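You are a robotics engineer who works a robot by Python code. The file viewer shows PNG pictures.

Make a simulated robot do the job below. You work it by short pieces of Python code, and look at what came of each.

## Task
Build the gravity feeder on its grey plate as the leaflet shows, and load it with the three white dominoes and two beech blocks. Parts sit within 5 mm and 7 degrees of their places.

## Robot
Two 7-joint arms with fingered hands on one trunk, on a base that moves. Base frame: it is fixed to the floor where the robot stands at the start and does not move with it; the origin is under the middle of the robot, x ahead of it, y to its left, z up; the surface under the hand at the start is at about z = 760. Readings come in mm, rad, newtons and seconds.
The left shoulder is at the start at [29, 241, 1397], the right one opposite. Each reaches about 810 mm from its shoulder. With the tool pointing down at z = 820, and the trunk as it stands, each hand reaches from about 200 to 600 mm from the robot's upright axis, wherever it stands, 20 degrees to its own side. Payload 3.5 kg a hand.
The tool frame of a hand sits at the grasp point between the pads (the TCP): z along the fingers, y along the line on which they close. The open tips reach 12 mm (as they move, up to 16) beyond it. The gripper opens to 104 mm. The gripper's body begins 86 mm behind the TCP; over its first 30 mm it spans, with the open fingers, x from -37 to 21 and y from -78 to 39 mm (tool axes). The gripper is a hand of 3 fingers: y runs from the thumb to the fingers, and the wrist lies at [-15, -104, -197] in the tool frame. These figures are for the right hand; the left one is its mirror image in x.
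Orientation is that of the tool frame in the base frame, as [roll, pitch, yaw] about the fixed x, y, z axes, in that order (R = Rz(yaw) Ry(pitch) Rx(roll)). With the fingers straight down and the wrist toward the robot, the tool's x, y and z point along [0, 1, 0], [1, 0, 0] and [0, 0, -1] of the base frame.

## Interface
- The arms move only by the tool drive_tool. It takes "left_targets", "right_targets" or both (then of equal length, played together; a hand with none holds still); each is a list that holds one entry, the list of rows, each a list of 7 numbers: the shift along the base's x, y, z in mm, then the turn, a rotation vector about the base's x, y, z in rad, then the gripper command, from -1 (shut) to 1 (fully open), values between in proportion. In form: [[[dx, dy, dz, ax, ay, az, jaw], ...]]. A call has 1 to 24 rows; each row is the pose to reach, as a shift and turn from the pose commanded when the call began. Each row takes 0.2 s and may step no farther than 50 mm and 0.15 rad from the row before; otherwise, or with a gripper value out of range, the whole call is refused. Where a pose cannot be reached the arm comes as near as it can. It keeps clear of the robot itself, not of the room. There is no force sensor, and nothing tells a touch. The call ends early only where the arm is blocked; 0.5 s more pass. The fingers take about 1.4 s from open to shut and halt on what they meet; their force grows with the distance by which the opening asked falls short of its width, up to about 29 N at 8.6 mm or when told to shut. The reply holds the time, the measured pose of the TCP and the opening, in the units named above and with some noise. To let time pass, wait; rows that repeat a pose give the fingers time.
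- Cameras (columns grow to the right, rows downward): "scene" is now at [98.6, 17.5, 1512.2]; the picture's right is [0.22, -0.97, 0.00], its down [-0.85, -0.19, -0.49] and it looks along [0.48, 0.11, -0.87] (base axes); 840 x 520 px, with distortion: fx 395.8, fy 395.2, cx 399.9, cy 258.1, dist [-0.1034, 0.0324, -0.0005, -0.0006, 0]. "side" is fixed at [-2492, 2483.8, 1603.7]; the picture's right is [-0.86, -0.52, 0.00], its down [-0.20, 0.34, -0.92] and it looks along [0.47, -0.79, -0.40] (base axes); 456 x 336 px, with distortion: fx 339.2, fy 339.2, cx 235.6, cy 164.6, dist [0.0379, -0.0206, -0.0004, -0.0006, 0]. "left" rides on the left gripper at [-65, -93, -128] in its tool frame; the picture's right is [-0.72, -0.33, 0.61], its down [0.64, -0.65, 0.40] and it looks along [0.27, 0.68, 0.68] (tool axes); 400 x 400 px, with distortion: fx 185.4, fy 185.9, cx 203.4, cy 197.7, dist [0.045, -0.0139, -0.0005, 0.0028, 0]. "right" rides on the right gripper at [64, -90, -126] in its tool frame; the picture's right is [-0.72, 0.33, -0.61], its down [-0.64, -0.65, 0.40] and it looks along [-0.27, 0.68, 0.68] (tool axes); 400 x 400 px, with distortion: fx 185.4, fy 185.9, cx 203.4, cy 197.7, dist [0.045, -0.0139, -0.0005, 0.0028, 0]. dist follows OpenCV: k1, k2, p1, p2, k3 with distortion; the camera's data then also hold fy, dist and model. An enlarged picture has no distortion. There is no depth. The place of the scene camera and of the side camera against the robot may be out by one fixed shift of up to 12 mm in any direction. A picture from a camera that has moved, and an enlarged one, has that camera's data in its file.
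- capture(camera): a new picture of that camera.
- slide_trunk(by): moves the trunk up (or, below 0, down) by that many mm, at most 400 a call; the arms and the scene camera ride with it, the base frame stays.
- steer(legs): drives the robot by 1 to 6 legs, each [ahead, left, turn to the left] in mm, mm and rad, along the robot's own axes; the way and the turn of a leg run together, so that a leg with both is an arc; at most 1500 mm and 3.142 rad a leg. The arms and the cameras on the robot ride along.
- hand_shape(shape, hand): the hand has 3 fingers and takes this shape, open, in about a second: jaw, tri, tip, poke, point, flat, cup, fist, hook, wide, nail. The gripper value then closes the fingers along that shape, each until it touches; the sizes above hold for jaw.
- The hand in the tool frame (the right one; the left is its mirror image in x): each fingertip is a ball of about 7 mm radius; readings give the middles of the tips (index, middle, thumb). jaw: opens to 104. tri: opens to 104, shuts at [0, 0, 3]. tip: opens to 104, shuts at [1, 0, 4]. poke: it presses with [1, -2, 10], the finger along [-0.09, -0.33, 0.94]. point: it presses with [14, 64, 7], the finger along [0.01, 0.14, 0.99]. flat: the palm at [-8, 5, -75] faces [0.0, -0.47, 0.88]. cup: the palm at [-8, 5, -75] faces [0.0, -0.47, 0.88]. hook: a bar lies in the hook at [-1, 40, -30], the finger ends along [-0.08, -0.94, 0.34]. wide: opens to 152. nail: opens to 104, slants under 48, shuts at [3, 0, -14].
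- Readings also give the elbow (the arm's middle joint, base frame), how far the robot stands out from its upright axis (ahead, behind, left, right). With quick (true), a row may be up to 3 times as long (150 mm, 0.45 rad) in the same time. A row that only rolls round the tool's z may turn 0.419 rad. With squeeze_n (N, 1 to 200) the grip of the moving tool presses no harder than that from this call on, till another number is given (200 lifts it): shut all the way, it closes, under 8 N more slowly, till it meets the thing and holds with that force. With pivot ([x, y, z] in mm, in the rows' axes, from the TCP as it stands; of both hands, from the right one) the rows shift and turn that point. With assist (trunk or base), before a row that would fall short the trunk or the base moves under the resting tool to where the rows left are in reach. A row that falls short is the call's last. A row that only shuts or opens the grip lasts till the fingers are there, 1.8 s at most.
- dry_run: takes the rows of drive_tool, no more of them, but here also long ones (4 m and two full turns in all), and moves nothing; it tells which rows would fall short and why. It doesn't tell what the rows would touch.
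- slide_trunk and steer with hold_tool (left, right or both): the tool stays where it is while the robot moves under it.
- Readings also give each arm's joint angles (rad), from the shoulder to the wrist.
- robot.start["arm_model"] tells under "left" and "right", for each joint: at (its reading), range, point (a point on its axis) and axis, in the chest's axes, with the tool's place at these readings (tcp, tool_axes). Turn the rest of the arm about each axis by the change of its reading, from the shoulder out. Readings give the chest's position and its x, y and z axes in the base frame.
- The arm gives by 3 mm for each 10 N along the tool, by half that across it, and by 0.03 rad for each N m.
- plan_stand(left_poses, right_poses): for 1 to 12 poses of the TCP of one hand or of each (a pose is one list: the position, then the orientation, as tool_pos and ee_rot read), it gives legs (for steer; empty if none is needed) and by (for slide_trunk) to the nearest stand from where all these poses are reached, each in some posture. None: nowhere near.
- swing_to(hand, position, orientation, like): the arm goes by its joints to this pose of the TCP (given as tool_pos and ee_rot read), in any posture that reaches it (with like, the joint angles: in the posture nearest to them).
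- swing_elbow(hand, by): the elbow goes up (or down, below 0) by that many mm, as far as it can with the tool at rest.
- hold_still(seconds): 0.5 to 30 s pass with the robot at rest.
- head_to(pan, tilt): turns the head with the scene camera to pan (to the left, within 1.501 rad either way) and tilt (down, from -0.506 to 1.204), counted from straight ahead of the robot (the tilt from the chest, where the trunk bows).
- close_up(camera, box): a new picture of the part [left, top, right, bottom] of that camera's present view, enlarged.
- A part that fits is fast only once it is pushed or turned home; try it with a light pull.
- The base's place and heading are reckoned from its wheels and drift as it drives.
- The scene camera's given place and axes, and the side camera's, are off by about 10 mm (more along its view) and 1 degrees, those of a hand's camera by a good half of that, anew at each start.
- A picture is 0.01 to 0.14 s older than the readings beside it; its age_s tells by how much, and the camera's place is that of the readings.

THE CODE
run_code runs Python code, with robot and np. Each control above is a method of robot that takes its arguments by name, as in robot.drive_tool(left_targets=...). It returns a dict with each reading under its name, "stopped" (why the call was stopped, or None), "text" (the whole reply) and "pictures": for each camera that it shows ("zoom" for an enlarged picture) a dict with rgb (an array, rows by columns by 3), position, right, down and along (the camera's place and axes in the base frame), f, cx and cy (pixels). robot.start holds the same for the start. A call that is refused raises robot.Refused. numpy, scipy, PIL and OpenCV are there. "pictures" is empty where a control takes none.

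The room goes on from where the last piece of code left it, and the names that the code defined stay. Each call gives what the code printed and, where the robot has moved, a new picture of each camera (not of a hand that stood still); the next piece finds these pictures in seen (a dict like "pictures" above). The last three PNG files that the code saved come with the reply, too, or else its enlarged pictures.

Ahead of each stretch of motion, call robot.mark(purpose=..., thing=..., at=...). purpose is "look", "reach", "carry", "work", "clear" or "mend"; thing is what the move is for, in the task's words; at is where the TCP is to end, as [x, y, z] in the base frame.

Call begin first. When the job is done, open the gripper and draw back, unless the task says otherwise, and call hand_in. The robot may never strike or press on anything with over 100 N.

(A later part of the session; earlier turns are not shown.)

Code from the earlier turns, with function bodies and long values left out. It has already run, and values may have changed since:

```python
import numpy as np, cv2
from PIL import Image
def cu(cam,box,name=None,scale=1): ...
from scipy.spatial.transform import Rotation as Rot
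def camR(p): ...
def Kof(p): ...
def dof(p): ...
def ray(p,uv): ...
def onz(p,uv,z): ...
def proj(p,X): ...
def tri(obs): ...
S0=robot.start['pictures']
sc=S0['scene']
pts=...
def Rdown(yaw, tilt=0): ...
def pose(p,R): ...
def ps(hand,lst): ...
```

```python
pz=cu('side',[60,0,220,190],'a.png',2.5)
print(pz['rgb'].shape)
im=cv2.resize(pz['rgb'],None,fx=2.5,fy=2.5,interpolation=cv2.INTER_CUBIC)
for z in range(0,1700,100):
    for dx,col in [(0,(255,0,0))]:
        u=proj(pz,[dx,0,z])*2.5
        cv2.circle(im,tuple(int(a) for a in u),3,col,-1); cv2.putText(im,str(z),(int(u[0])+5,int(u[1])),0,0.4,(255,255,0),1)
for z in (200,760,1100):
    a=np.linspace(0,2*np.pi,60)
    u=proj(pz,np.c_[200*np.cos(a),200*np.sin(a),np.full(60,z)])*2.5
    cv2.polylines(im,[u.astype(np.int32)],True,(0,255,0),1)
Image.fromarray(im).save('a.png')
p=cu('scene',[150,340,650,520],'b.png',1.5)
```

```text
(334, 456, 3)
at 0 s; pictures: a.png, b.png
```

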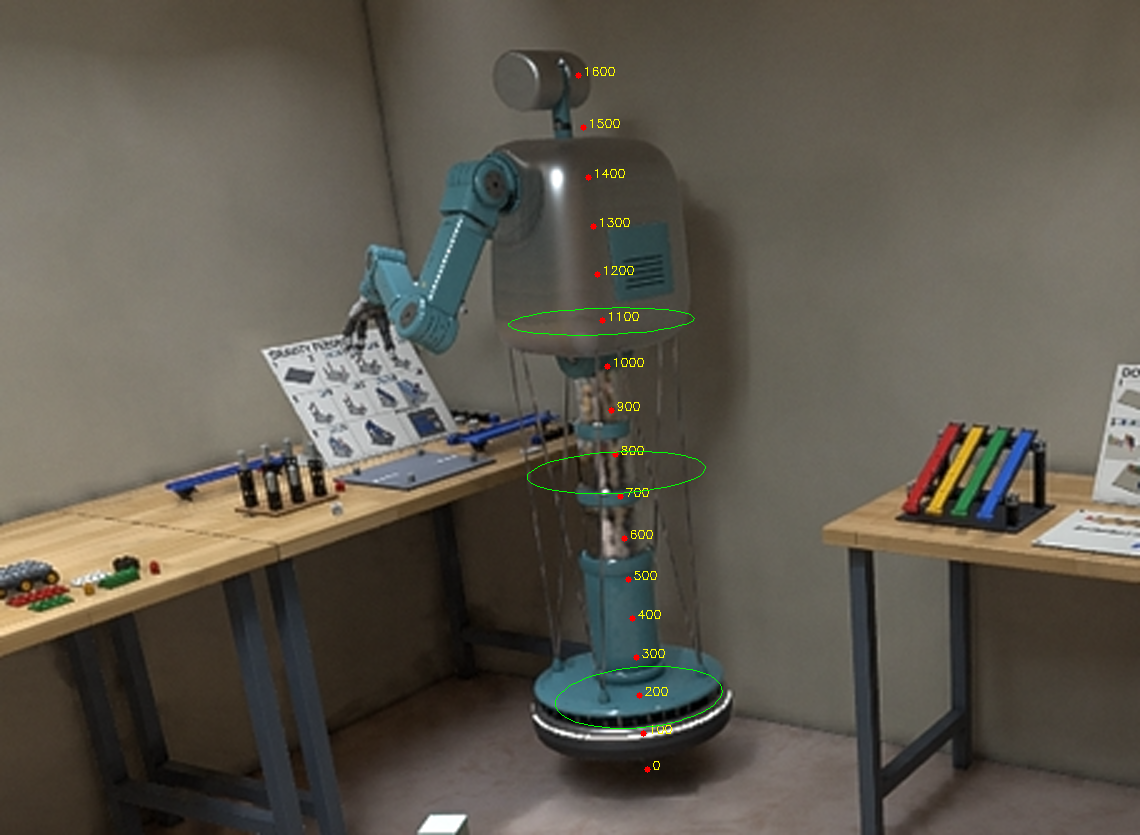

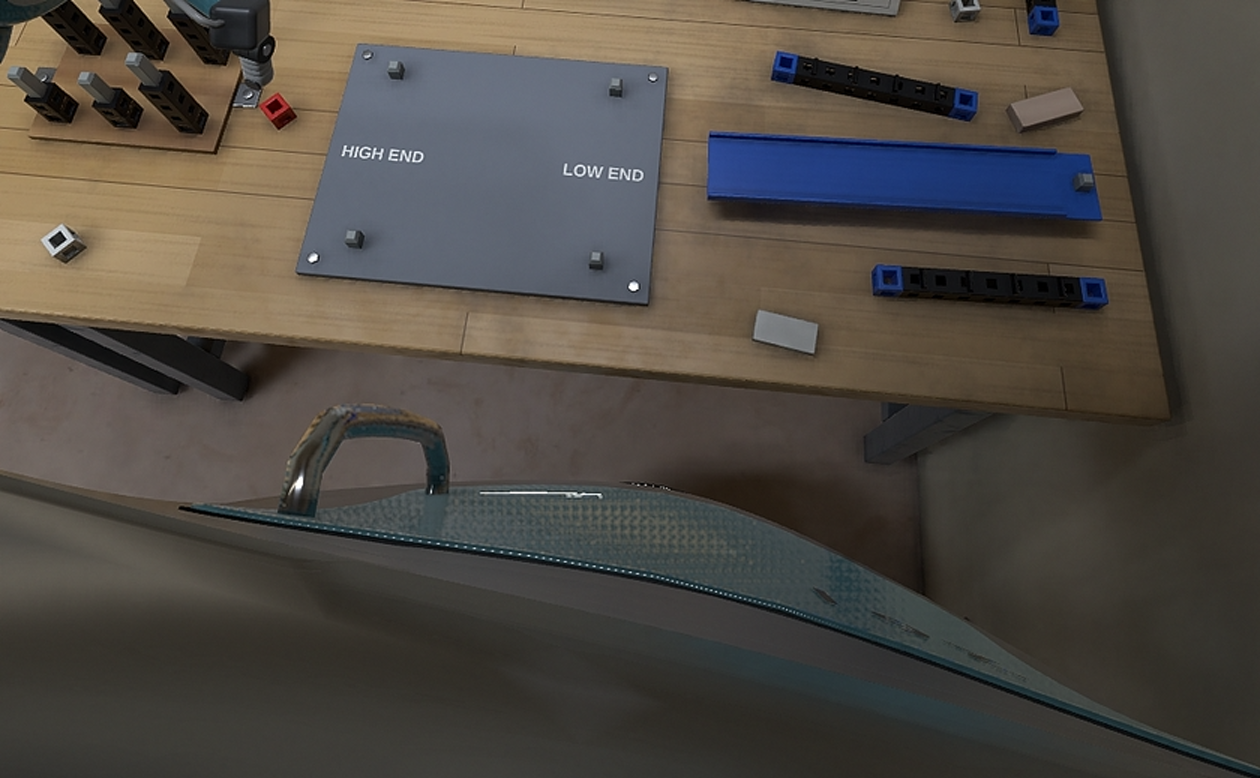

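```python
import time
from scipy.optimize import least_squares
AM=robot.start['arm_model']
def rod(a,t):
    K=np.array([[0,-a[2],a[1]],[a[2],0,-a[0]],[-a[1],a[0],0]]); return np.eye(3)+np.sin(t)*K+(1-np.cos(t))*K@K
for h in AM:
    m=AM[h]; m['P']=np.array(m['point']); m['A']=np.array(m['axis']); m['A']/=np.linalg.norm(m['A'],axis=1)[:,None]; m['q0']=np.array(m['at']); m['rng']=np.array(m['range'])
def fk(h,q):
    m=AM[h]; R=np.eye(3); t=np.zeros(3); P=[];A=[]
    for i in range(7):
        P.append(R@m['P'][i]+t); A.append(R@m['A'][i])
        Ri=rod(m['A'][i],q[i]-m['q0'][i]); ti=m['P'][i]-Ri@m['P'][i]
        t=R@ti+t; R=R@Ri
    return R@np.array(m['tcp'])+t, R@np.array(m['tool_axes']).T, np.array(P), np.array(A)
for h in AM:
    p,R,P,A=fk(h,AM[h]['q0'])
    print(h,np.linalg.norm(P[3]-P[1]),np.linalg.norm(P[5]-P[3]),np.linalg.norm(P[6]-P[5]),(P[5]-p)@R,(P[6]-p)@R,A[6]@R)
    p,R,P,A=fk(h,np.zeros(7)); print(P,A,p,R)
```

```text
left 303.00214520692754 279.844135189573 54.94215139580902 [  15.12 -104.5  -197.18] [  15.12  -71.39 -153.33] [-0.  -0.6 -0.8]
[[  20.    173.5     0.  ]
 [  20.    240.5     0.  ]
 [  19.99  240.51  -90.44]
 [  48.72  240.53 -301.64]
 [  20.04  240.55 -390.77]
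 [  19.99  240.57 -580.  ]
 [  20.04  240.59 -634.95]] [[ 0. -1.  0.]
 [ 1.  0.  0.]
 [-0. -0.  1.]
 [-0. -1. -0.]
 [-0. -0.  1.]
 [-0. -1. -0.]
 [ 0. -0.  1.]] [ -15.23  225.49 -800.36] [[ 0.   0.8 -0.6]
 [ 1.  -0.   0. ]
 [ 0.  -0.6 -0.8]]
right 302.9349270057845 279.8899069277061 55.02045074333727 [ -15.11 -104.44 -197.25] [ -15.11  -71.32 -153.32] [-0.   0.6  0.8]
[[  20.   -173.5     0.  ]
 [  20.   -240.5     0.  ]
 [  20.   -240.5   -90.44]
 [  48.64 -240.56 -301.58]
 [  19.87 -240.5  -390.69]
 [  19.81 -240.46 -579.98]
 [  19.8  -240.46 -635.  ]] [[ 0. -1.  0.]
 [-1.  0.  0.]
 [-0. -0. -1.]
 [-0. -1.  0.]
 [-0. -0. -1.]
 [-0. -1.  0.]
 [-0.  0. -1.]] [ -15.54 -225.34 -800.36] [[ 0.   0.8 -0.6]
 [ 1.  -0.   0. ]
 [ 0.  -0.6 -0.8]]
at 0 s; pictures: none, as the robot has not moved
```

```python
t=time.time()
for i in range(5):
    r=robot.capture(camera='left'); p=r['pictures']['left']
    print({k:v for k,v in r.items() if k not in('pictures','text')} if i==0 else '', r.get('left_tool_pos'),r.get('left_ee_rot'),p['position'],np.round(p['along'],4).tolist(),p['age_s'])
print(time.time()-t)
print(r['text'])
r=robot.close_up(camera='left',box=[100,100,200,200]); print(r['text'], r.keys())
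```

```text
{'stopped': None, 'taken': ''} None None [ 288.4  216.3 1171.2] [0.6834, 0.2694, -0.6785] 0.017
 None None [ 288.4  216.3 1171.2] [0.6834, 0.2694, -0.6785] 0.017
 None None [ 288.4  216.3 1171.2] [0.6834, 0.2694, -0.6785] 0.017
 None None [ 288.4  216.3 1171.2] [0.6834, 0.2694, -0.6785] 0.017
 None None [ 288.4  216.3 1171.2] [0.6834, 0.2694, -0.6785] 0.017
1.894068956375122
taken
4.03 times; it has an f, cx and cy of its own dict_keys(['stopped', 'text', '4.03 times; it has an f, cx and cy of its own', 'pictures'])
at 0 s; pictures: 036_zoom.png
```

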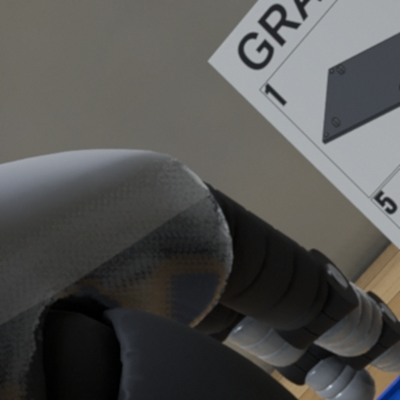

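```python
import pickle,os
VIEWS={}   # name -> dict(cam, base picture, tiles)
def mosaic(cam,box=None,zoom=3):
    """one big undistorted pinhole picture stitched from enlarged tiles"""
    base=robot.capture(camera=cam)['pictures'][cam]
    H,W=base['rgb'].shape[:2]
    if box is None: box=[0,0,W,H]
    box=[max(0,box[0]),max(0,box[1]),min(W,box[2]),min(H,box[3])]
    tw,th=W/zoom,H/zoom
    nx=max(1,int(np.ceil((box[2]-box[0]-tw)/(tw*0.88)))+1); ny=max(1,int(np.ceil((box[3]-box[1]-th)/(th*0.88)))+1)
    xs=np.linspace(box[0],box[2]-tw,nx) if nx>1 else [np.clip((box[0]+box[2]-tw)/2,0,W-tw)]
    ys=np.linspace(box[1],box[3]-th,ny) if ny>1 else [np.clip((box[1]+box[3]-th)/2,0,H-th)]
    tiles=[]
    for y in ys:
        for x in xs:
            tiles.append(robot.close_up(camera=cam,box=[int(round(x)),int(round(y)),int(round(x+tw)),int(round(y+th))])['pictures']['zoom'])
    f=base['f']*zoom
    lo=np.min([[-t['cx']/t['f'],-t['cy']/t['f']] for t in tiles],0); hi=np.max([[(t['rgb'].shape[1]-1-t['cx'])/t['f'],(t['rgb'].shape[0]-1-t['cy'])/t['f']] for t in tiles],0)
    cx,cy=-lo*f; Wm,Hm=((hi-lo)*f+1).astype(int)
    acc=np.zeros((Hm,Wm,3),np.float32); ws=np.zeros((Hm,Wm),np.float32)
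    for t in tiles:
        s=f/t['f']; M=np.array([[s,0,cx-s*t['cx']],[0,s,cy-s*t['cy']]])
        h,w=t['rgb'].shape[:2]
        wy=np.minimum(np.arange(h)+1,h-np.arange(h))[:,None]; wx=np.minimum(np.arange(w)+1,w-np.arange(w))[None,:]
        wt=(np.minimum(wx,30)*np.minimum(wy,30)).astype(np.float32)
        wi=cv2.warpAffine(wt,M,(Wm,Hm)); acc+=cv2.warpAffine(t['rgb'].astype(np.float32),M,(Wm,Hm),flags=cv2.INTER_CUBIC,borderMode=cv2.BORDER_REPLICATE)*wi[...,None]; ws+=wi
    rgb=np.clip(acc/np.maximum(ws,1e-6)[...,None],0,255).astype(np.uint8)
    return dict(cam=cam,rgb=rgb,position=np.array(base['position']),right=base['right'],down=base['down'],along=base['along'],f=f,cx=cx,cy=cy,tiles=[{k:v for k,v in t.items() if k!='rgb'} for t in tiles])
t=time.time()
VIEWS['s0']=mosaic('scene',[100,60,640,410],5)
VIEWS['l0']=mosaic('left',[100,0,400,400],5)
VIEWS['r0']=mosaic('right',[0,0,260,400],5)
print(time.time()-t)
for k,v in VIEWS.items(): print(k,v['rgb'].shape,v['tiles'][0]['along'],v['tiles'][-1]['along'],v['tiles'][0]['f'],v['tiles'][-1]['f'])
Image.fromarray(VIEWS['s0']['rgb']).save('a.png');Image.fromarray(VIEWS['l0']['rgb']).save('b.png');Image.fromarray(VIEWS['r0']['rgb']).save('c.png')
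```

```text
66.6056649684906
s0 (1877, 2893, 3) [ 0.48  0.11 -0.87] [ 0.48  0.11 -0.87] 1761.0 1836.5
l0 (1948, 1465, 3) [ 0.68  0.27 -0.68] [ 0.68  0.27 -0.68] 946.2 958.1
r0 (1951, 1281, 3) [ 0.68 -0.27 -0.68] [ 0.68 -0.27 -0.68] 936.5 944.3
at 0 s; pictures: b.png, c.png
```

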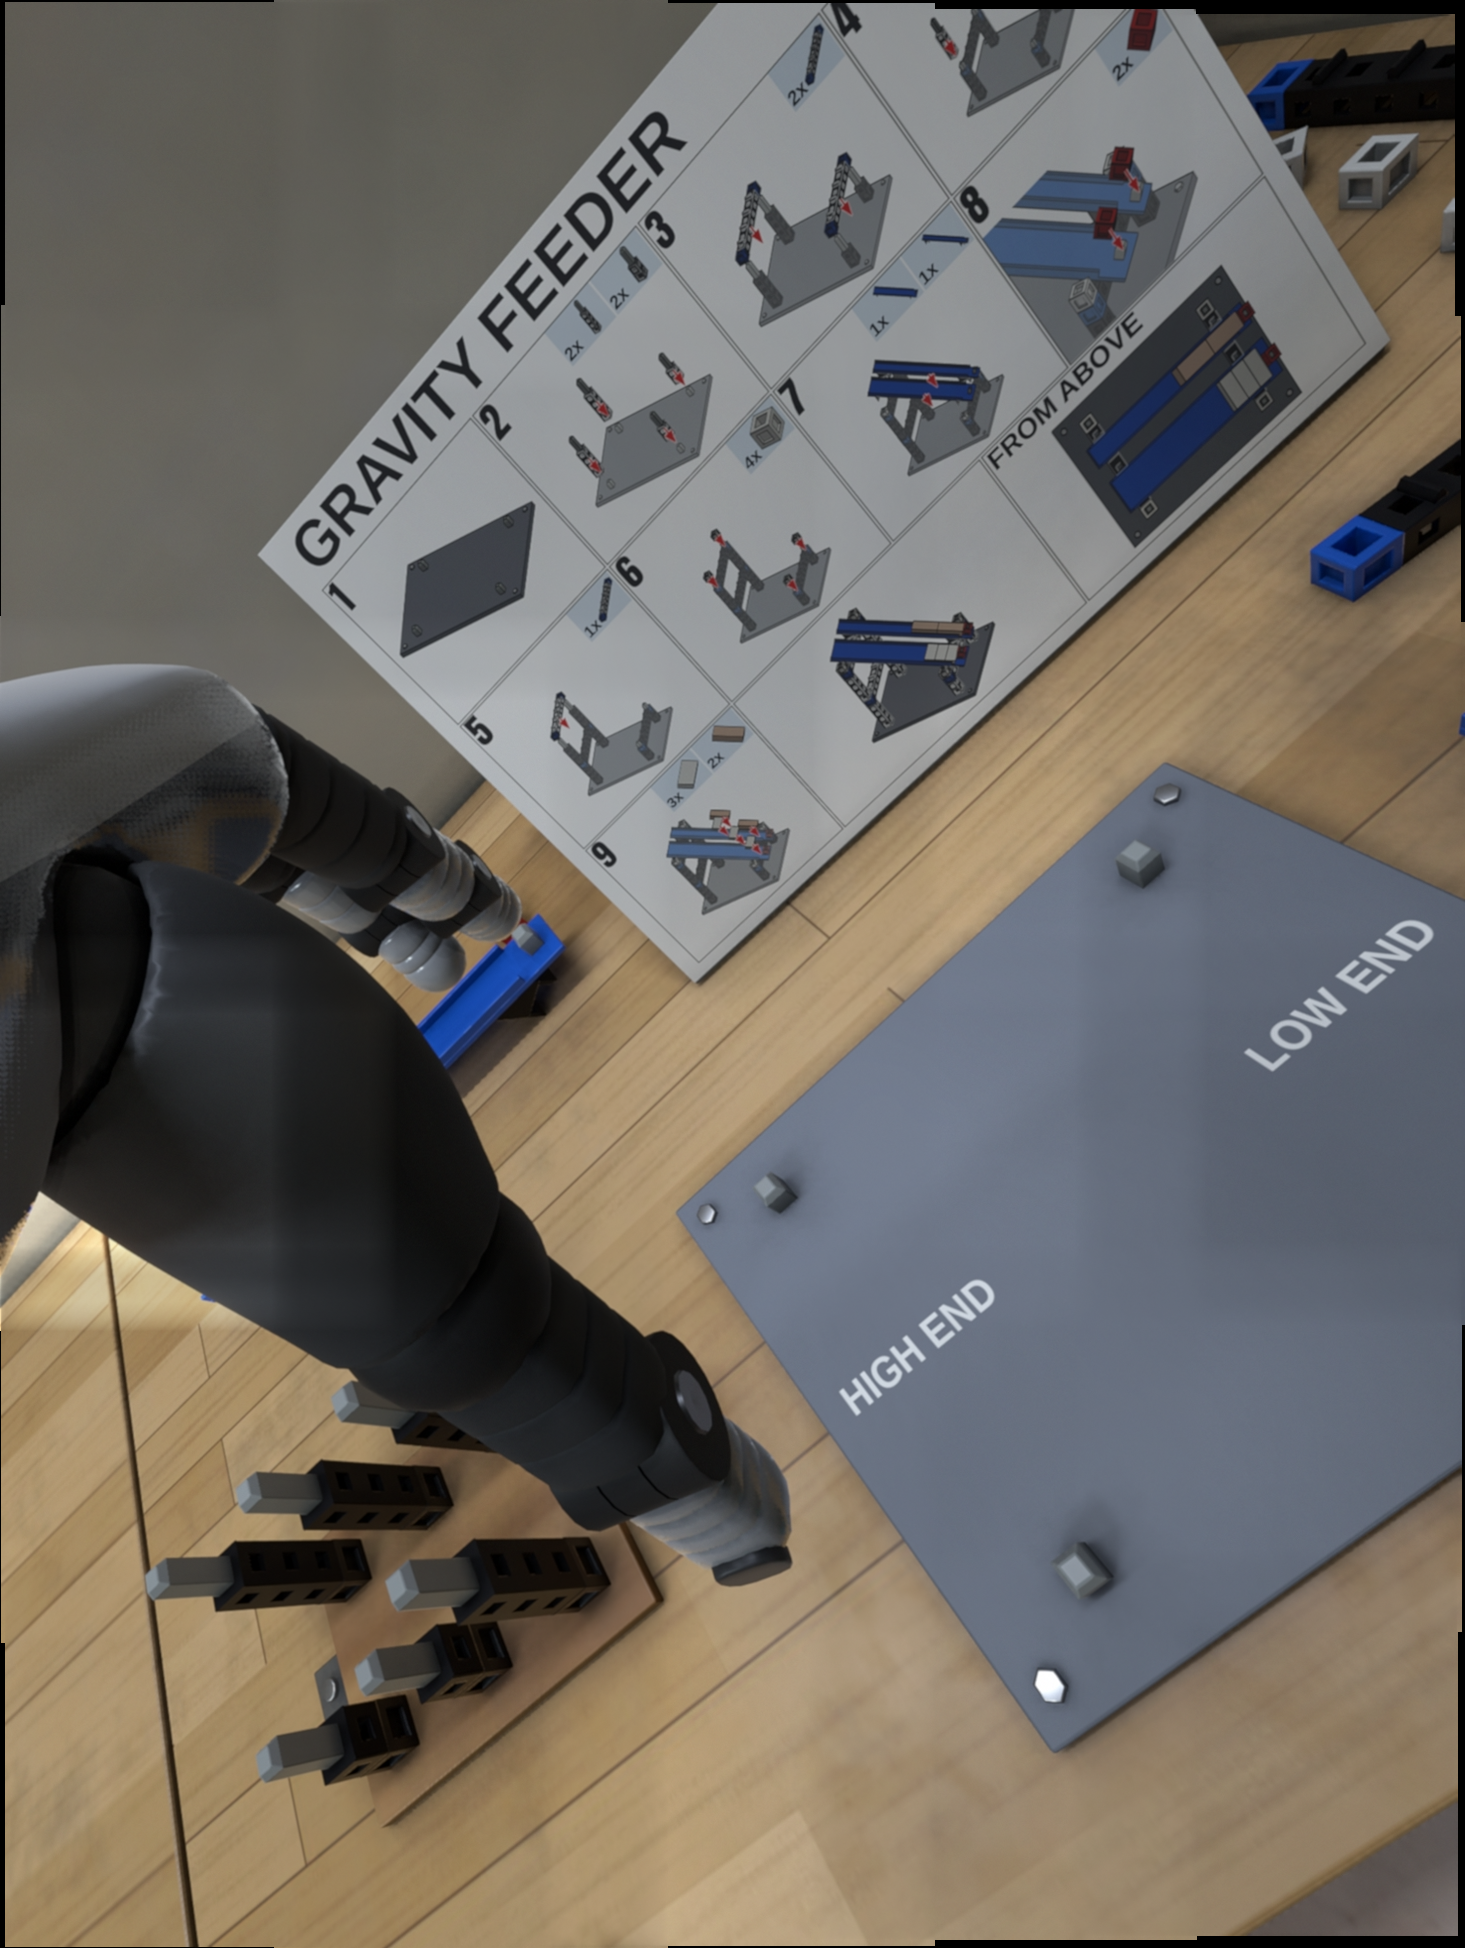

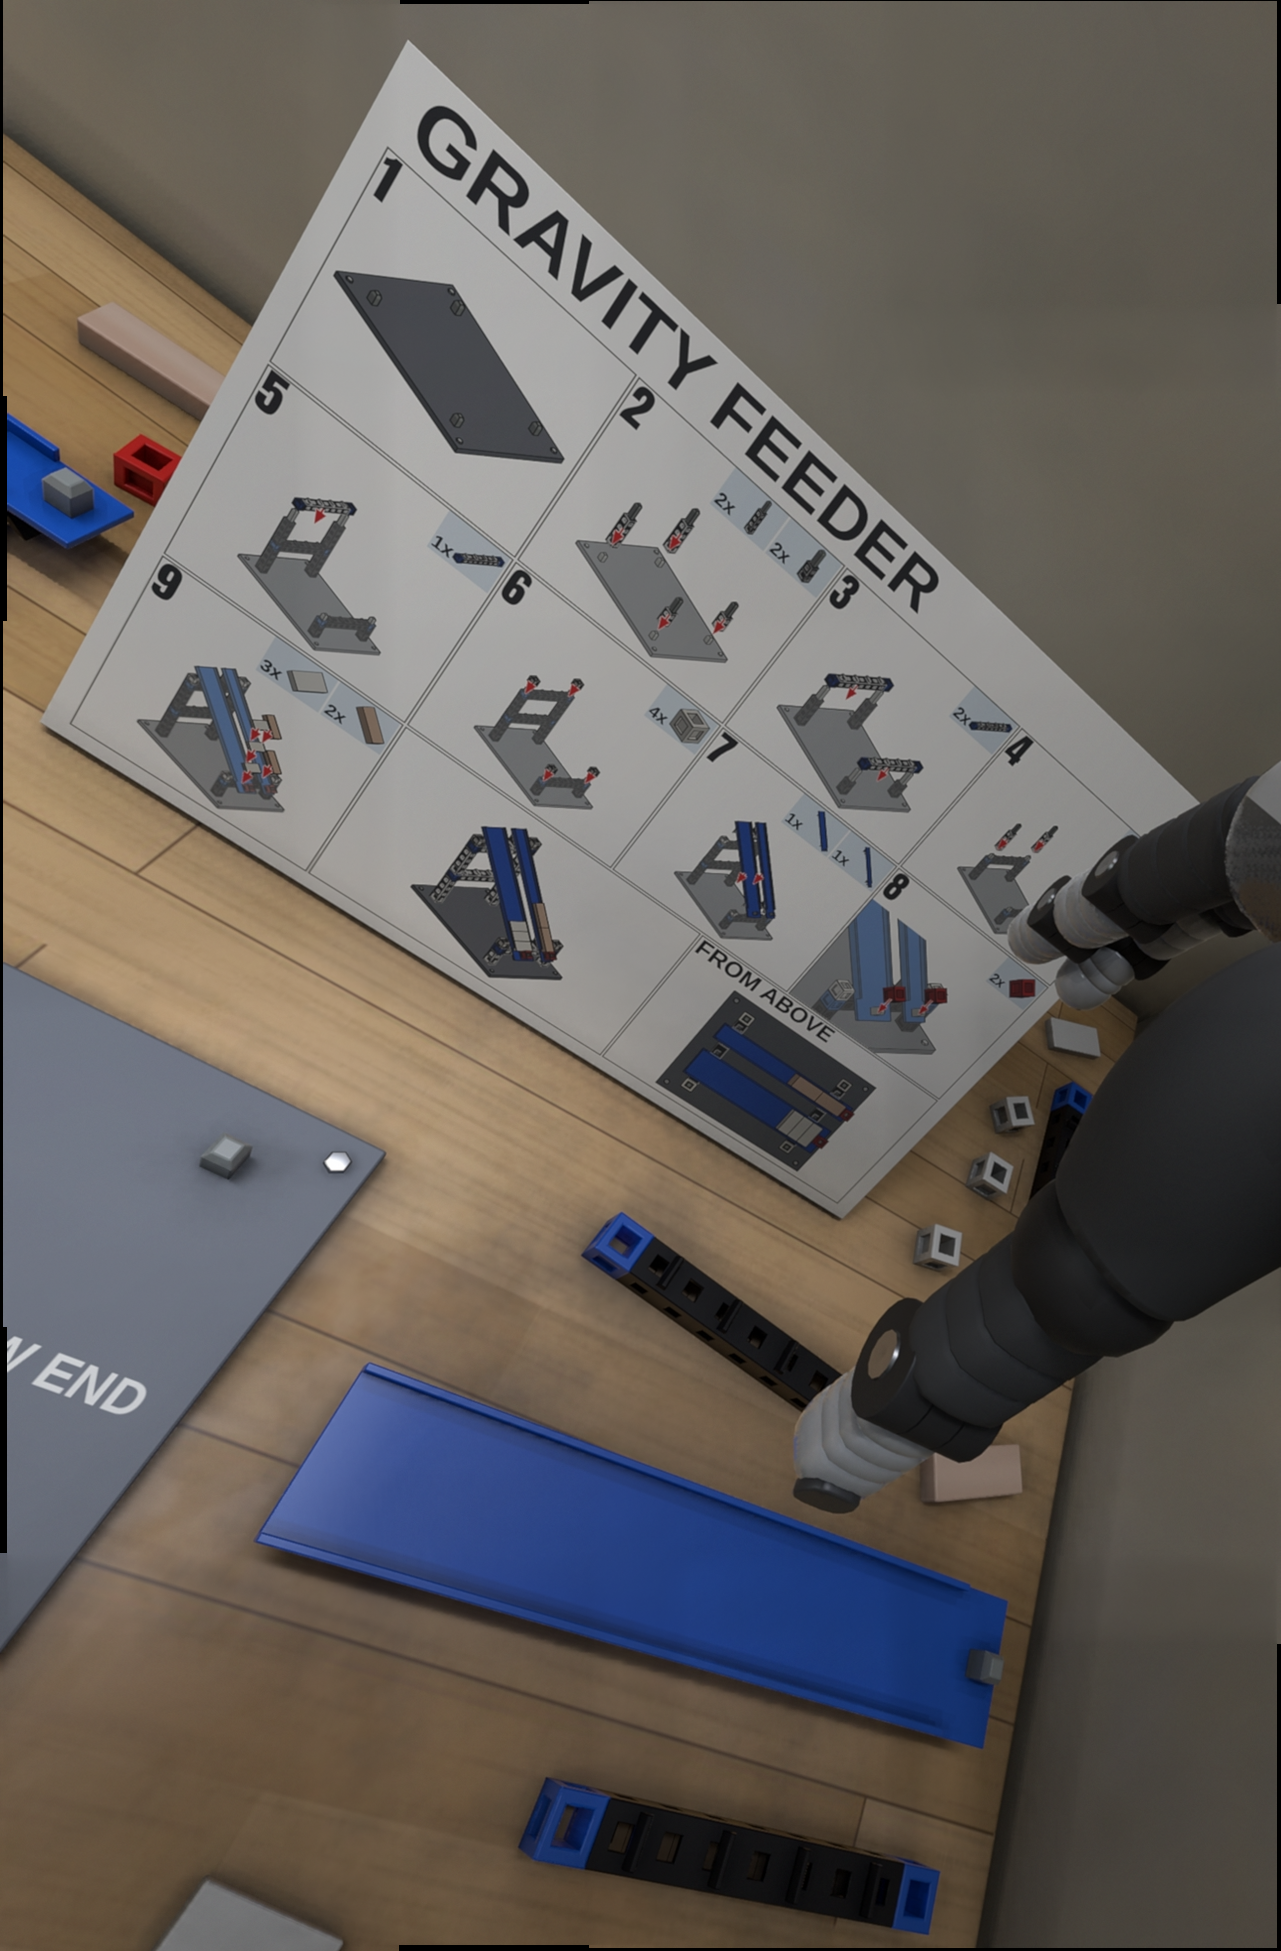

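```python
L0,R0v,Sv=VIEWS['l0'],VIEWS['r0'],VIEWS['s0']
for nm,a,b in [('TL',(258,554),(408,40)),('BL',(697,981),(40,721)),('BR',(1389,343),(843,1216)),('pFR',(1166,763),(385,1153)),('c1',(610,567),(517,560)),('c2',(772,395),(725,725)),('c3',(951,200),(901,861))]:
    print(nm,tri([(L0,a),(R0v,b)]))
Image.fromarray(cv2.resize(Sv['rgb'],None,fx=0.6,fy=0.6,interpolation=cv2.INTER_AREA)).save('a.png')
```

```text
TL (array([ 739.78,  293.2 , 1025.26]), [5.062649476268799, 5.062649476268749])
BL (array([597.45, 287.76, 759.  ]), [0.2888245571191538, 0.2888245571190997])
BR (array([ 624.89, -124.46,  767.3 ]), [4.6380768657853615, 4.638076865785147])
pFR (array([526.97,  69.62, 766.1 ]), [3.547166230726497, 3.547166230726622])
c1 (array([690.37, 181.81, 923.33]), [0.7509308417296846, 0.7509308417296986])
c2 (array([695.87,  84.07, 924.34]), [0.6682839794321233, 0.6682839794320355])
c3 (array([697.93, -10.36, 929.5 ]), [2.7162675360575292, 2.716267536057298])
at 0 s; pictures: a.png
```

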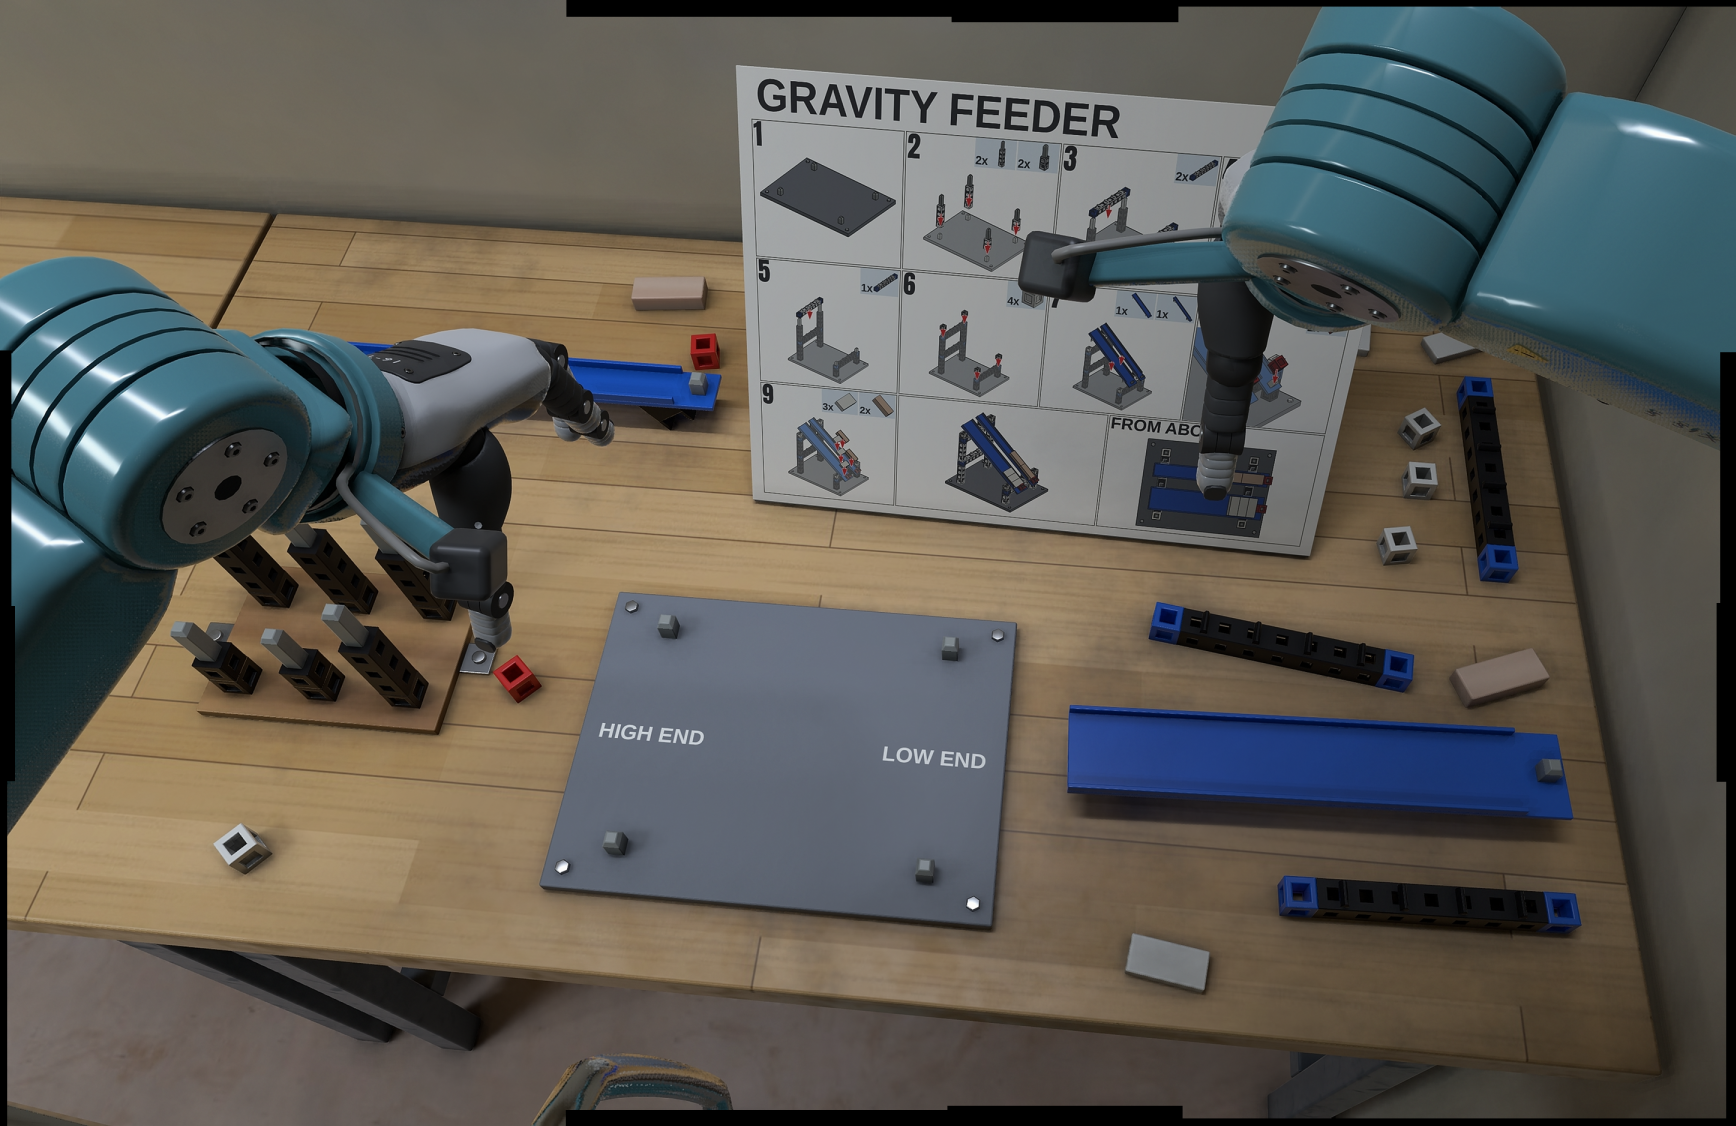

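```python
def nrm(v): v=np.array(v,float); return v/np.linalg.norm(v)
def planeH(v,O,e1,e2,res):
    R=camR(v); K=Kof(v)
    return K@R.T@np.c_[e1*res,e2*res,O-np.array(v['position'])]
def gray(v):
    if 'g' not in v: v['g']=np.log(cv2.cvtColor(v['rgb'],cv2.COLOR_RGB2GRAY).astype(np.float32)+12)
    return v['g']
def ortho(v,O,e1,e2,size,res,img=None):
    H=planeH(v,O,e1,e2,res); w,h=int(size[0]/res),int(size[1]/res)
    im=gray(v) if img is None else img
    return cv2.warpPerspective(im,H,(w,h),flags=cv2.INTER_LINEAR|cv2.WARP_INVERSE_MAP),H
def hp8(o,s=8,gain=500):
    d=cv2.GaussianBlur(o,(0,0),0.8)-cv2.GaussianBlur(o,(0,0),s); return np.clip(128+gain*d,0,255).astype(np.uint8)
BL=np.array([597.5,288,759.]); le1=nrm([27,-412,0]); up=np.array([740,293,1025.])-BL; le2=nrm(up-le1*(up@le1))
PL={'leaf':(BL+le2*310-le1*10,le1,-le2,(440,320)),'table':(np.array([900,700,762.]),np.array([0,-1.,0]),np.array([-1.,0,0]),(1100,700))}
sift=cv2.SIFT_create(contrastThreshold=0.02)
def siftpairs(va,vb,pl,res=0.5,gate=28,gain=400):
    O,e1,e2,size=PL[pl]; out=[]
    oa,Ha=ortho(va,O,e1,e2,size,res); ob,Hb=ortho(vb,O,e1,e2,size,res)
    ka,da=sift.detectAndCompute(hp8(oa,gain=gain),None); kb,db=sift.detectAndCompute(hp8(ob,gain=gain),None)
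    pa=np.array([k.pt for k in ka]);pb=np.array([k.pt for k in kb])
    from scipy.spatial import cKDTree
    T=cKDTree(pb)
    for i,k in enumerate(ka):
        js=T.query_ball_point(pa[i],gate/res)
        if len(js)<2: continue
        d=np.linalg.norm(db[js]-da[i],axis=1); o=np.argsort(d); j=js[o[0]]
        if d[o[0]]<0.65*d[o[1]] and d[o[0]]<230 and abs((k.angle-kb[j].angle+180)%360-180)<15 and 0.75<k.size/kb[j].size<1.33 and k.size<20: out.append((pa[i],pb[j]))
    out=np.array(out)
    Hh,m=cv2.findHomography(out[:,0],out[:,1],cv2.RANSAC,2.0 if pl=='leaf' else 4.0); out=out[m.ravel()>0]
    return cv2.perspectiveTransform(out[None,:,0],Ha)[0],cv2.perspectiveTransform(out[None,:,1],Hb)[0]
M={}
for a,b in [('s0','l0'),('s0','r0'),('l0','r0')]:
    for pl in PL:
        M[a,b,pl]=siftpairs(VIEWS[a],VIEWS[b],pl,gain=300 if pl=='leaf' else 900); print(a,b,pl,len(M[a,b,pl][0]))
O,e1,e2,size=PL['table']
Image.fromarray(np.dstack([hp8(ortho(VIEWS[k],O,e1,e2,size,0.7)[0],gain=900) for k in ('s0','l0','r0')])).save('a.png')
```

```text
s0 l0 leaf 656
s0 l0 table 924
s0 r0 leaf 795
s0 r0 table 624
l0 r0 leaf 1363
l0 r0 table 279
at 0 s; pictures: a.png
```

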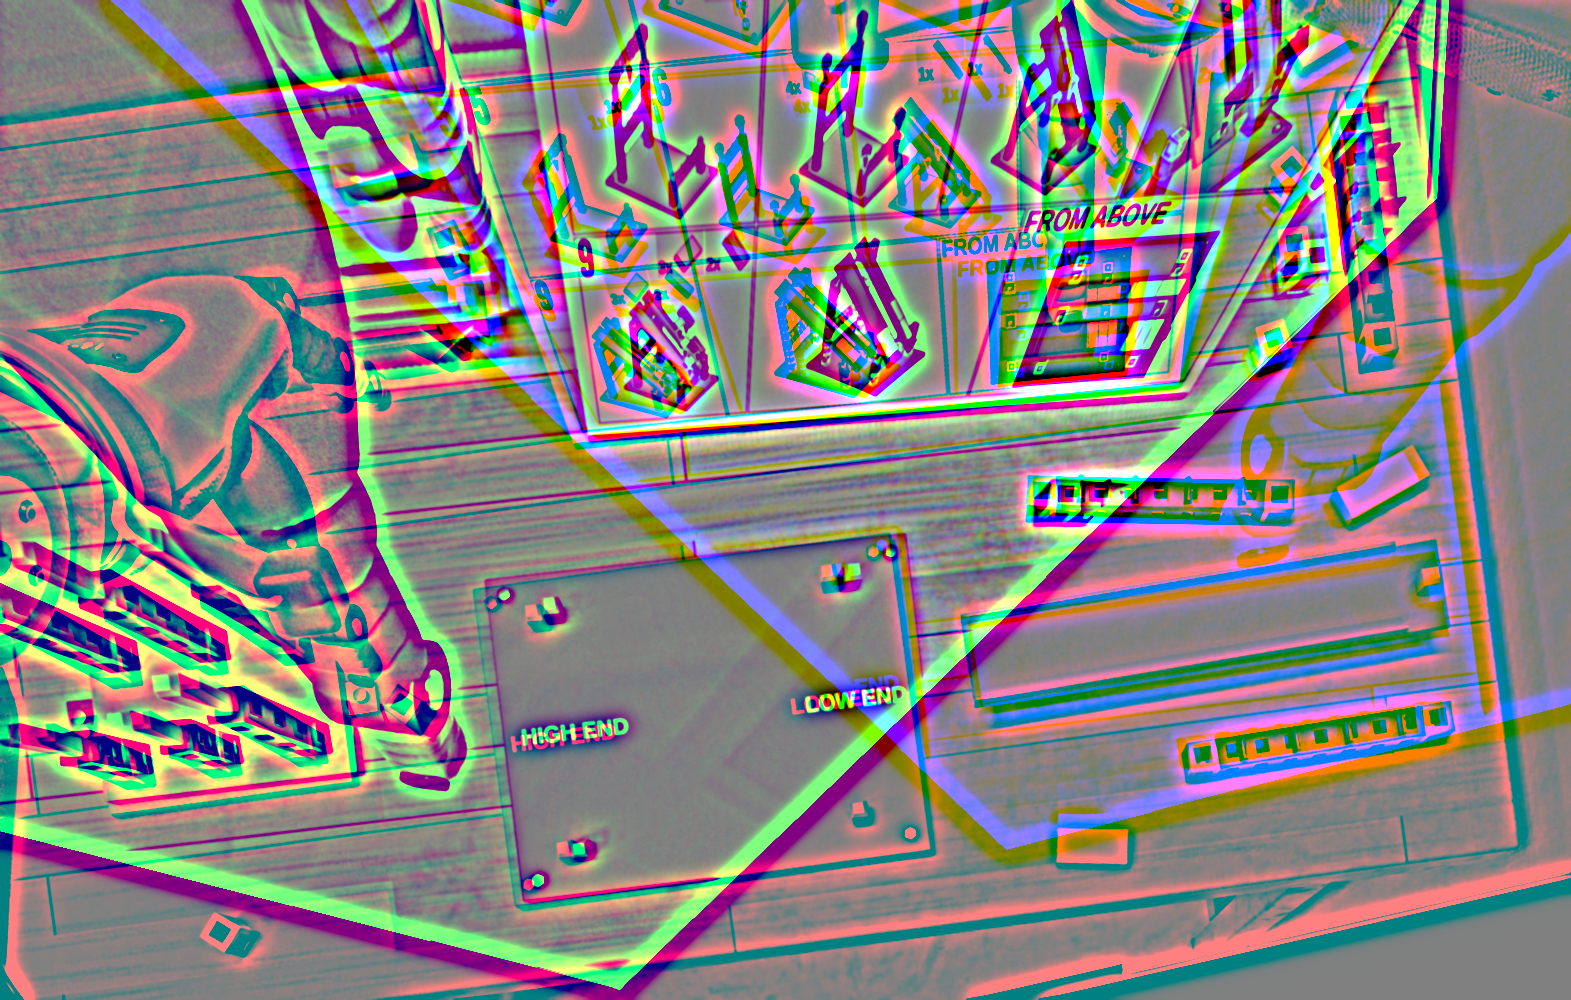

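```python
def corr(v,m,drift=None):
    R=camR(v); p=np.array(v['position'])+R@m[:3]; R=R@Rot.from_rotvec(m[3:6]).as_matrix()
    if drift is not None:
        Z=Rot.from_euler('z',drift[2]).as_matrix(); p=Z@p+np.r_[drift[:2],0]; R=Z@R
    w=dict(v); w.update(position=p,right=R[:,0],down=R[:,1],along=R[:,2]); return w
def pray(v,uv):
    d=np.c_[(uv[:,0]-v['cx'])/v['f'],(uv[:,1]-v['cy'])/v['f'],np.ones(len(uv))]@camR(v).T; return d
def onpl(v,uv,n,c):
    d=pray(v,uv); o=v['position']; return o+d*((c-o@n)/(d@n))[:,None]
def inplate(X,marg=0):
    d=X[:,:2]-np.array([395,200]); a=d@np.array([.9905,.137]); b=d@np.array([-.137,.9905]); return (abs(a)<110+marg)&(abs(b)<145+marg)
CI={'scene':0,'left':1,'right':2}
ez=np.array([0,0,1.])
def res0(x):
    out=[]; V={k:corr(v,x[6*CI[v['cam']]:][:6]) for k,v in VIEWS.items()}
    n=nrm([1,x[20],x[21]]); c=x[22]
    for (a,b,pl),(ua,ub) in M.items():
        if pl=='leaf': d=onpl(V[a],ua,n,c)-onpl(V[b],ub,n,c); out.append(d.ravel()/0.5)
        else:
            ip=inplate(onpl(VIEWS[a],ua,ez,762),5); z=np.where(ip,x[19],x[18])
            d=onpl(V[a],ua,ez,z)-onpl(V[b],ub,ez,z); out.append(d[:,:2].ravel()/0.5)
    return np.concatenate(out)
sig=np.r_[[9,9,11],[.012]*3,[3.5,3.5,4],[.007]*3,[3.5,3.5,4],[.007]*3]
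n0=np.cross(le1,le2); n0/=n0[0]
x0=np.r_[np.zeros(18),760,768,n0[1],n0[2],nrm(n0)@BL]
def rob(r,s=1): return r/np.sqrt(1+abs(r)/s)
sol=least_squares(lambda x:np.r_[rob(res0(x))*0.3,x[:18]/sig],x0,x_scale=np.r_[sig,5,5,.01,.01,5])
x=sol.x; print(np.round(x[:18].reshape(3,6)*[1,1,1,57.3,57.3,57.3],2),x[18:]); print(np.median(abs(res0(x)))*0.5)
MOUNT={c:x[6*i:6*i+6].copy() for c,i in CI.items()}
def C(k): return corr(VIEWS[k],MOUNT[VIEWS[k]['cam']])
for nm,s,l in [('pegFL',(666,620),(769,1186)),('pegFR',(950,642),(1138,852)),('pegNL',(612,838),(1077,1569)),('plFL',(620,592),(677,1212)),('plFR',(1017,622),(1166,763)),('plNL',(541,885),(1055,1749))]:
    print(nm,tri([(C('s0'),(np.array(s)+.5)/0.6-.5),(C('l0'),l)]))
```

```text
[[ -0.35 -33.82 112.03  -1.77  -0.47   0.5 ]
 [  6.66 -27.89  -2.8   -0.45   1.44  -0.73]
 [-23.76   2.95 -27.98  -0.43   0.65  -0.53]] [882.7  890.36   0.08  -0.6    3.44]
0.12526163901969767
pegFL (array([422.78, 252.06, 904.49]), [0.032985898567037764, 0.03298589856723642])
pegFR (array([442.16, 109.52, 901.73]), [0.33240753110639804, 0.3324075311066321])
pegNL (array([309.46, 239.31, 902.77]), [0.10564804768091907, 0.1056480476808541])
plFL (array([440.23, 287.23, 890.03]), [0.028369558264746887, 0.028369558264762566])
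plFR (array([467.49,  80.07, 888.01]), [0.5044825807996706, 0.504482580799617])
plNL (array([284.1 , 268.42, 890.17]), [0.01028940411351792, 0.010289404113569735])
at 0 s; pictures: none, as the robot has not moved
```

```python
def pproj(v,X):
    Xc=(np.atleast_2d(X)-v['position'])@camR(v); return Xc[:,:2]/Xc[:,2:]*v['f']+[v['cx'],v['cy']]
IP={k:inplate(onpl(VIEWS[k[0]],M[k][0],ez,762),5) for k in M}
def res0(x):
    out=[]; V={k:corr(v,x[6*CI[v['cam']]:][:6]) for k,v in VIEWS.items()}
    n=nrm([1,x[20],x[21]]); c=x[22]
    for (a,b,pl),(ua,ub) in M.items():
        if pl=='leaf': X=onpl(V[a],ua,n,c)
        else: X=onpl(V[a],ua,ez,np.where(IP[a,b,pl],x[19],x[18]))
        out.append((pproj(V[b],X)-ub).ravel())
    return np.concatenate(out)
sol=least_squares(lambda x:np.r_[rob(res0(x),0.5)*0.3,x[:18]/sig,(x[18]-760)/3],x0,x_scale=np.r_[sig,5,5,.01,.01,5])
x=sol.x; print(np.round(x[:18].reshape(3,6)*[1,1,1,57.3,57.3,57.3],2),x[18:]); print(np.median(abs(res0(x))))
MOUNT={c:x[6*i:6*i+6].copy() for c,i in CI.items()}
Q={}
for nm,s,l in [('pegFL',(666,620),(769,1186)),('pegFR',(950,642),(1138,852)),('pegNL',(612,838),(1077,1569)),('plFL',(620,592),(677,1212)),('plFR',(1017,622),(1166,763)),('plNL',(541,885),(1055,1749))]:
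    Q[nm],e=tri([(C('s0'),(np.array(s)+.5)/0.6-.5),(C('l0'),l)]);print(nm,Q[nm],e)
for a,b in [('pegFL','pegFR'),('pegFL','pegNL'),('plFL','plFR'),('plFL','plNL')]: d=Q[a]-Q[b];print(a,b,np.linalg.norm(d),np.degrees(np.arctan2(d[1],d[0])))
```

```text
[[ 16.68 -10.2   14.48  -0.67  -0.36   0.53]
 [ -1.03  -0.14   8.96  -0.05   0.82  -0.79]
 [  1.34   3.04 -11.74   0.06   0.7   -0.33]] [759.12 769.39   0.09  -0.59 144.2 ]
0.3203726558589324
pegFL [464.75 302.37 788.92] [0.014498769084258487, 0.014498769084358662]
pegFR [491.22 106.57 785.21] [0.2901271839265755, 0.2901271839265198]
pegNL [309.02 284.85 784.01] [0.08141095859490928, 0.08141095859484836]
plFL [489.4  351.05 768.89] [0.03436342957178129, 0.03436342957189112]
plFR [526.44  66.17 766.5 ] [0.6126659043106151, 0.6126659043107012]
plNL [274.37 324.75 766.8 ] [0.07139898840757448, 0.07139898840777179]
pegFL pegFR 197.6182580205895 97.69797284576381
pegFL pegNL 156.79290914499086 6.420173803854977
plFL plFR 287.28230361367076 97.40848250565618
plFL plNL 216.63804753447025 6.972897377584908
at 0 s; pictures: none, as the robot has not moved
```

```python
TH=np.radians(7.3)
def toT(X): X=np.array(X,float); return X@Rot.from_euler('z',TH).as_matrix()
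def frT(X): X=np.array(X,float); return X@Rot.from_euler('z',TH).as_matrix().T
s=C('s0')
def sp(u,v,z): return toT(onz(s,(np.array([u,v])+.5)/0.6-.5,z))
for nm,a in dict(pegFL=(666,620,786),pegFR=(950,642,786),pegNL=(612,838,786),pegNR=(926,865,786),b1a=(1167,615,780),b1b=(1398,665,780),b2a=(1299,890,780),b2b=(1563,907,780),b3a=(1477,386,780),b3b=(1500,556,780),
 wideFL=(1070,706,800),wideNL=(1068,788,800),wideFR=(1557,735,792),wideNR=(1572,817,792),narFR=(721,374,792),narNR=(713,409,792),red1=(512,672,780),red2=(704,344,780),w1=(236,843,780),w2=(1421,420,780),w3=(1422,474,780),w4=(1399,538,780),dom1=(1168,963,768),dom2=(1455,342,768),dom3=(1368,345,768),be1=(1502,670,775),be2=(669,286,775),
 leafBL=(754,500,762),leafBR=(1310,555,762),tNR=(1661,1072,760),tR=(1540,378,760),tN=(0,918,760),tF=(740,240,760),tF2=(275,213,760),rackNL=(198,712,768),rackNR=(437,732,768),pNR=(335,611,884),pNM=(272,636,844),pNL=(182,628,844)).items(): print(nm,sp(*a))
sc_c=corr(sc,MOUNT['scene'])
print(toT(onz(sc_c,[(520,420),(520,445),(521,470)],0)))
print(toT(tri([(C('l0'),(258,554)),(C('r0'),(408,40))])[0]))
l=C('l0')
for u in [(346,1403),(246,1495),(154,1580),(398,1587),(365,1674),(266,1760)]: print(toT(onz(l,u,884)),toT(onz(l,u,844)))
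print(tri([(l,(398,1587)),(s,(np.array([335,611])+.5)/0.6-.5)]),tri([(l,(365,1674)),(s,(np.array([272,636])+.5)/0.6-.5)]))
print('narrow left end',toT(onz(l,(203,1298),800)))
```

```text
pegFL [500.95 241.9  786.  ]
pegFR [500.69  43.2  786.  ]
pegNL [342.13 242.51 786.  ]
pegNR [342.19  42.66 786.  ]
b1a [ 538.34 -105.64  780.  ]
b1b [ 512.51 -262.94  780.  ]
b2a [ 348.62 -189.31  780.  ]
b2b [ 352.22 -350.14  780.  ]
b3a [ 765.   -343.84  780.  ]
b3b [ 607.6  -342.64  780.  ]
wideFL [452.69 -40.69 800.  ]
wideNL [395.53 -42.28 800.  ]
wideFR [ 463.18 -357.2   792.  ]
wideNR [ 407.02 -358.47  792.  ]
narFR [717.83 243.56 792.  ]
narNR [683.14 243.1  792.  ]
red1 [454.7  340.95 780.  ]
red2 [757.62 267.42 780.  ]
w1 [319.51 483.81 780.  ]
w2 [ 727.49 -297.5   780.  ]
w3 [ 676.05 -293.67  780.  ]
w4 [ 617.02 -272.    780.  ]
dom1 [ 299.34 -110.58  768.  ]
dom2 [ 820.74 -336.81  768.  ]
dom3 [ 811.72 -266.52  768.  ]
be1 [ 517.47 -335.11  775.  ]
be2 [822.49 311.1  775.  ]
leafBL [622.72 205.61 762.  ]
leafBR [ 608.79 -212.23  762.  ]
tNR [ 263.2  -402.55  760.  ]
tR [ 795.44 -404.21  760.  ]
tN [263.51 629.11 760.  ]
tF [895.81 267.13 760.  ]
tF2 [895.27 688.   760.  ]
rackNL [411.36 554.28 768.  ]
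rackNR [411.09 385.26 768.  ]
pNR [437.54 409.12 884.  ]
pNM [436.82 470.08 844.  ]
pNL [437.49 530.06 844.  ]
[[ 303.86 -413.39    0.  ]
 [ 218.7  -410.98    0.  ]
 [ 137.34 -412.37    0.  ]]
[ 773.72  200.27 1021.3 ]
[505.08 409.66 884.  ] [531.28 442.24 844.  ]
[506.41 470.92 884.  ] [532.81 512.2  844.  ]
[507.6  530.82 884.  ] [534.16 580.6  844.  ]
[437.8 412.3 884. ] [454.46 445.26 844.  ]
[423.47 436.06 884.  ] [438.09 472.39 844.  ]
[423.7  487.85 884.  ] [438.35 531.53 844.  ]
(array([377.56, 453.32, 896.01]), [0.7724269856606358, 0.772426985660771]) (array([373.  , 520.03, 847.38]), [0.908299157208285, 0.908299157208258])
narrow left end [686.64 557.65 800.  ]
at 0 s; pictures: none, as the robot has not moved
```

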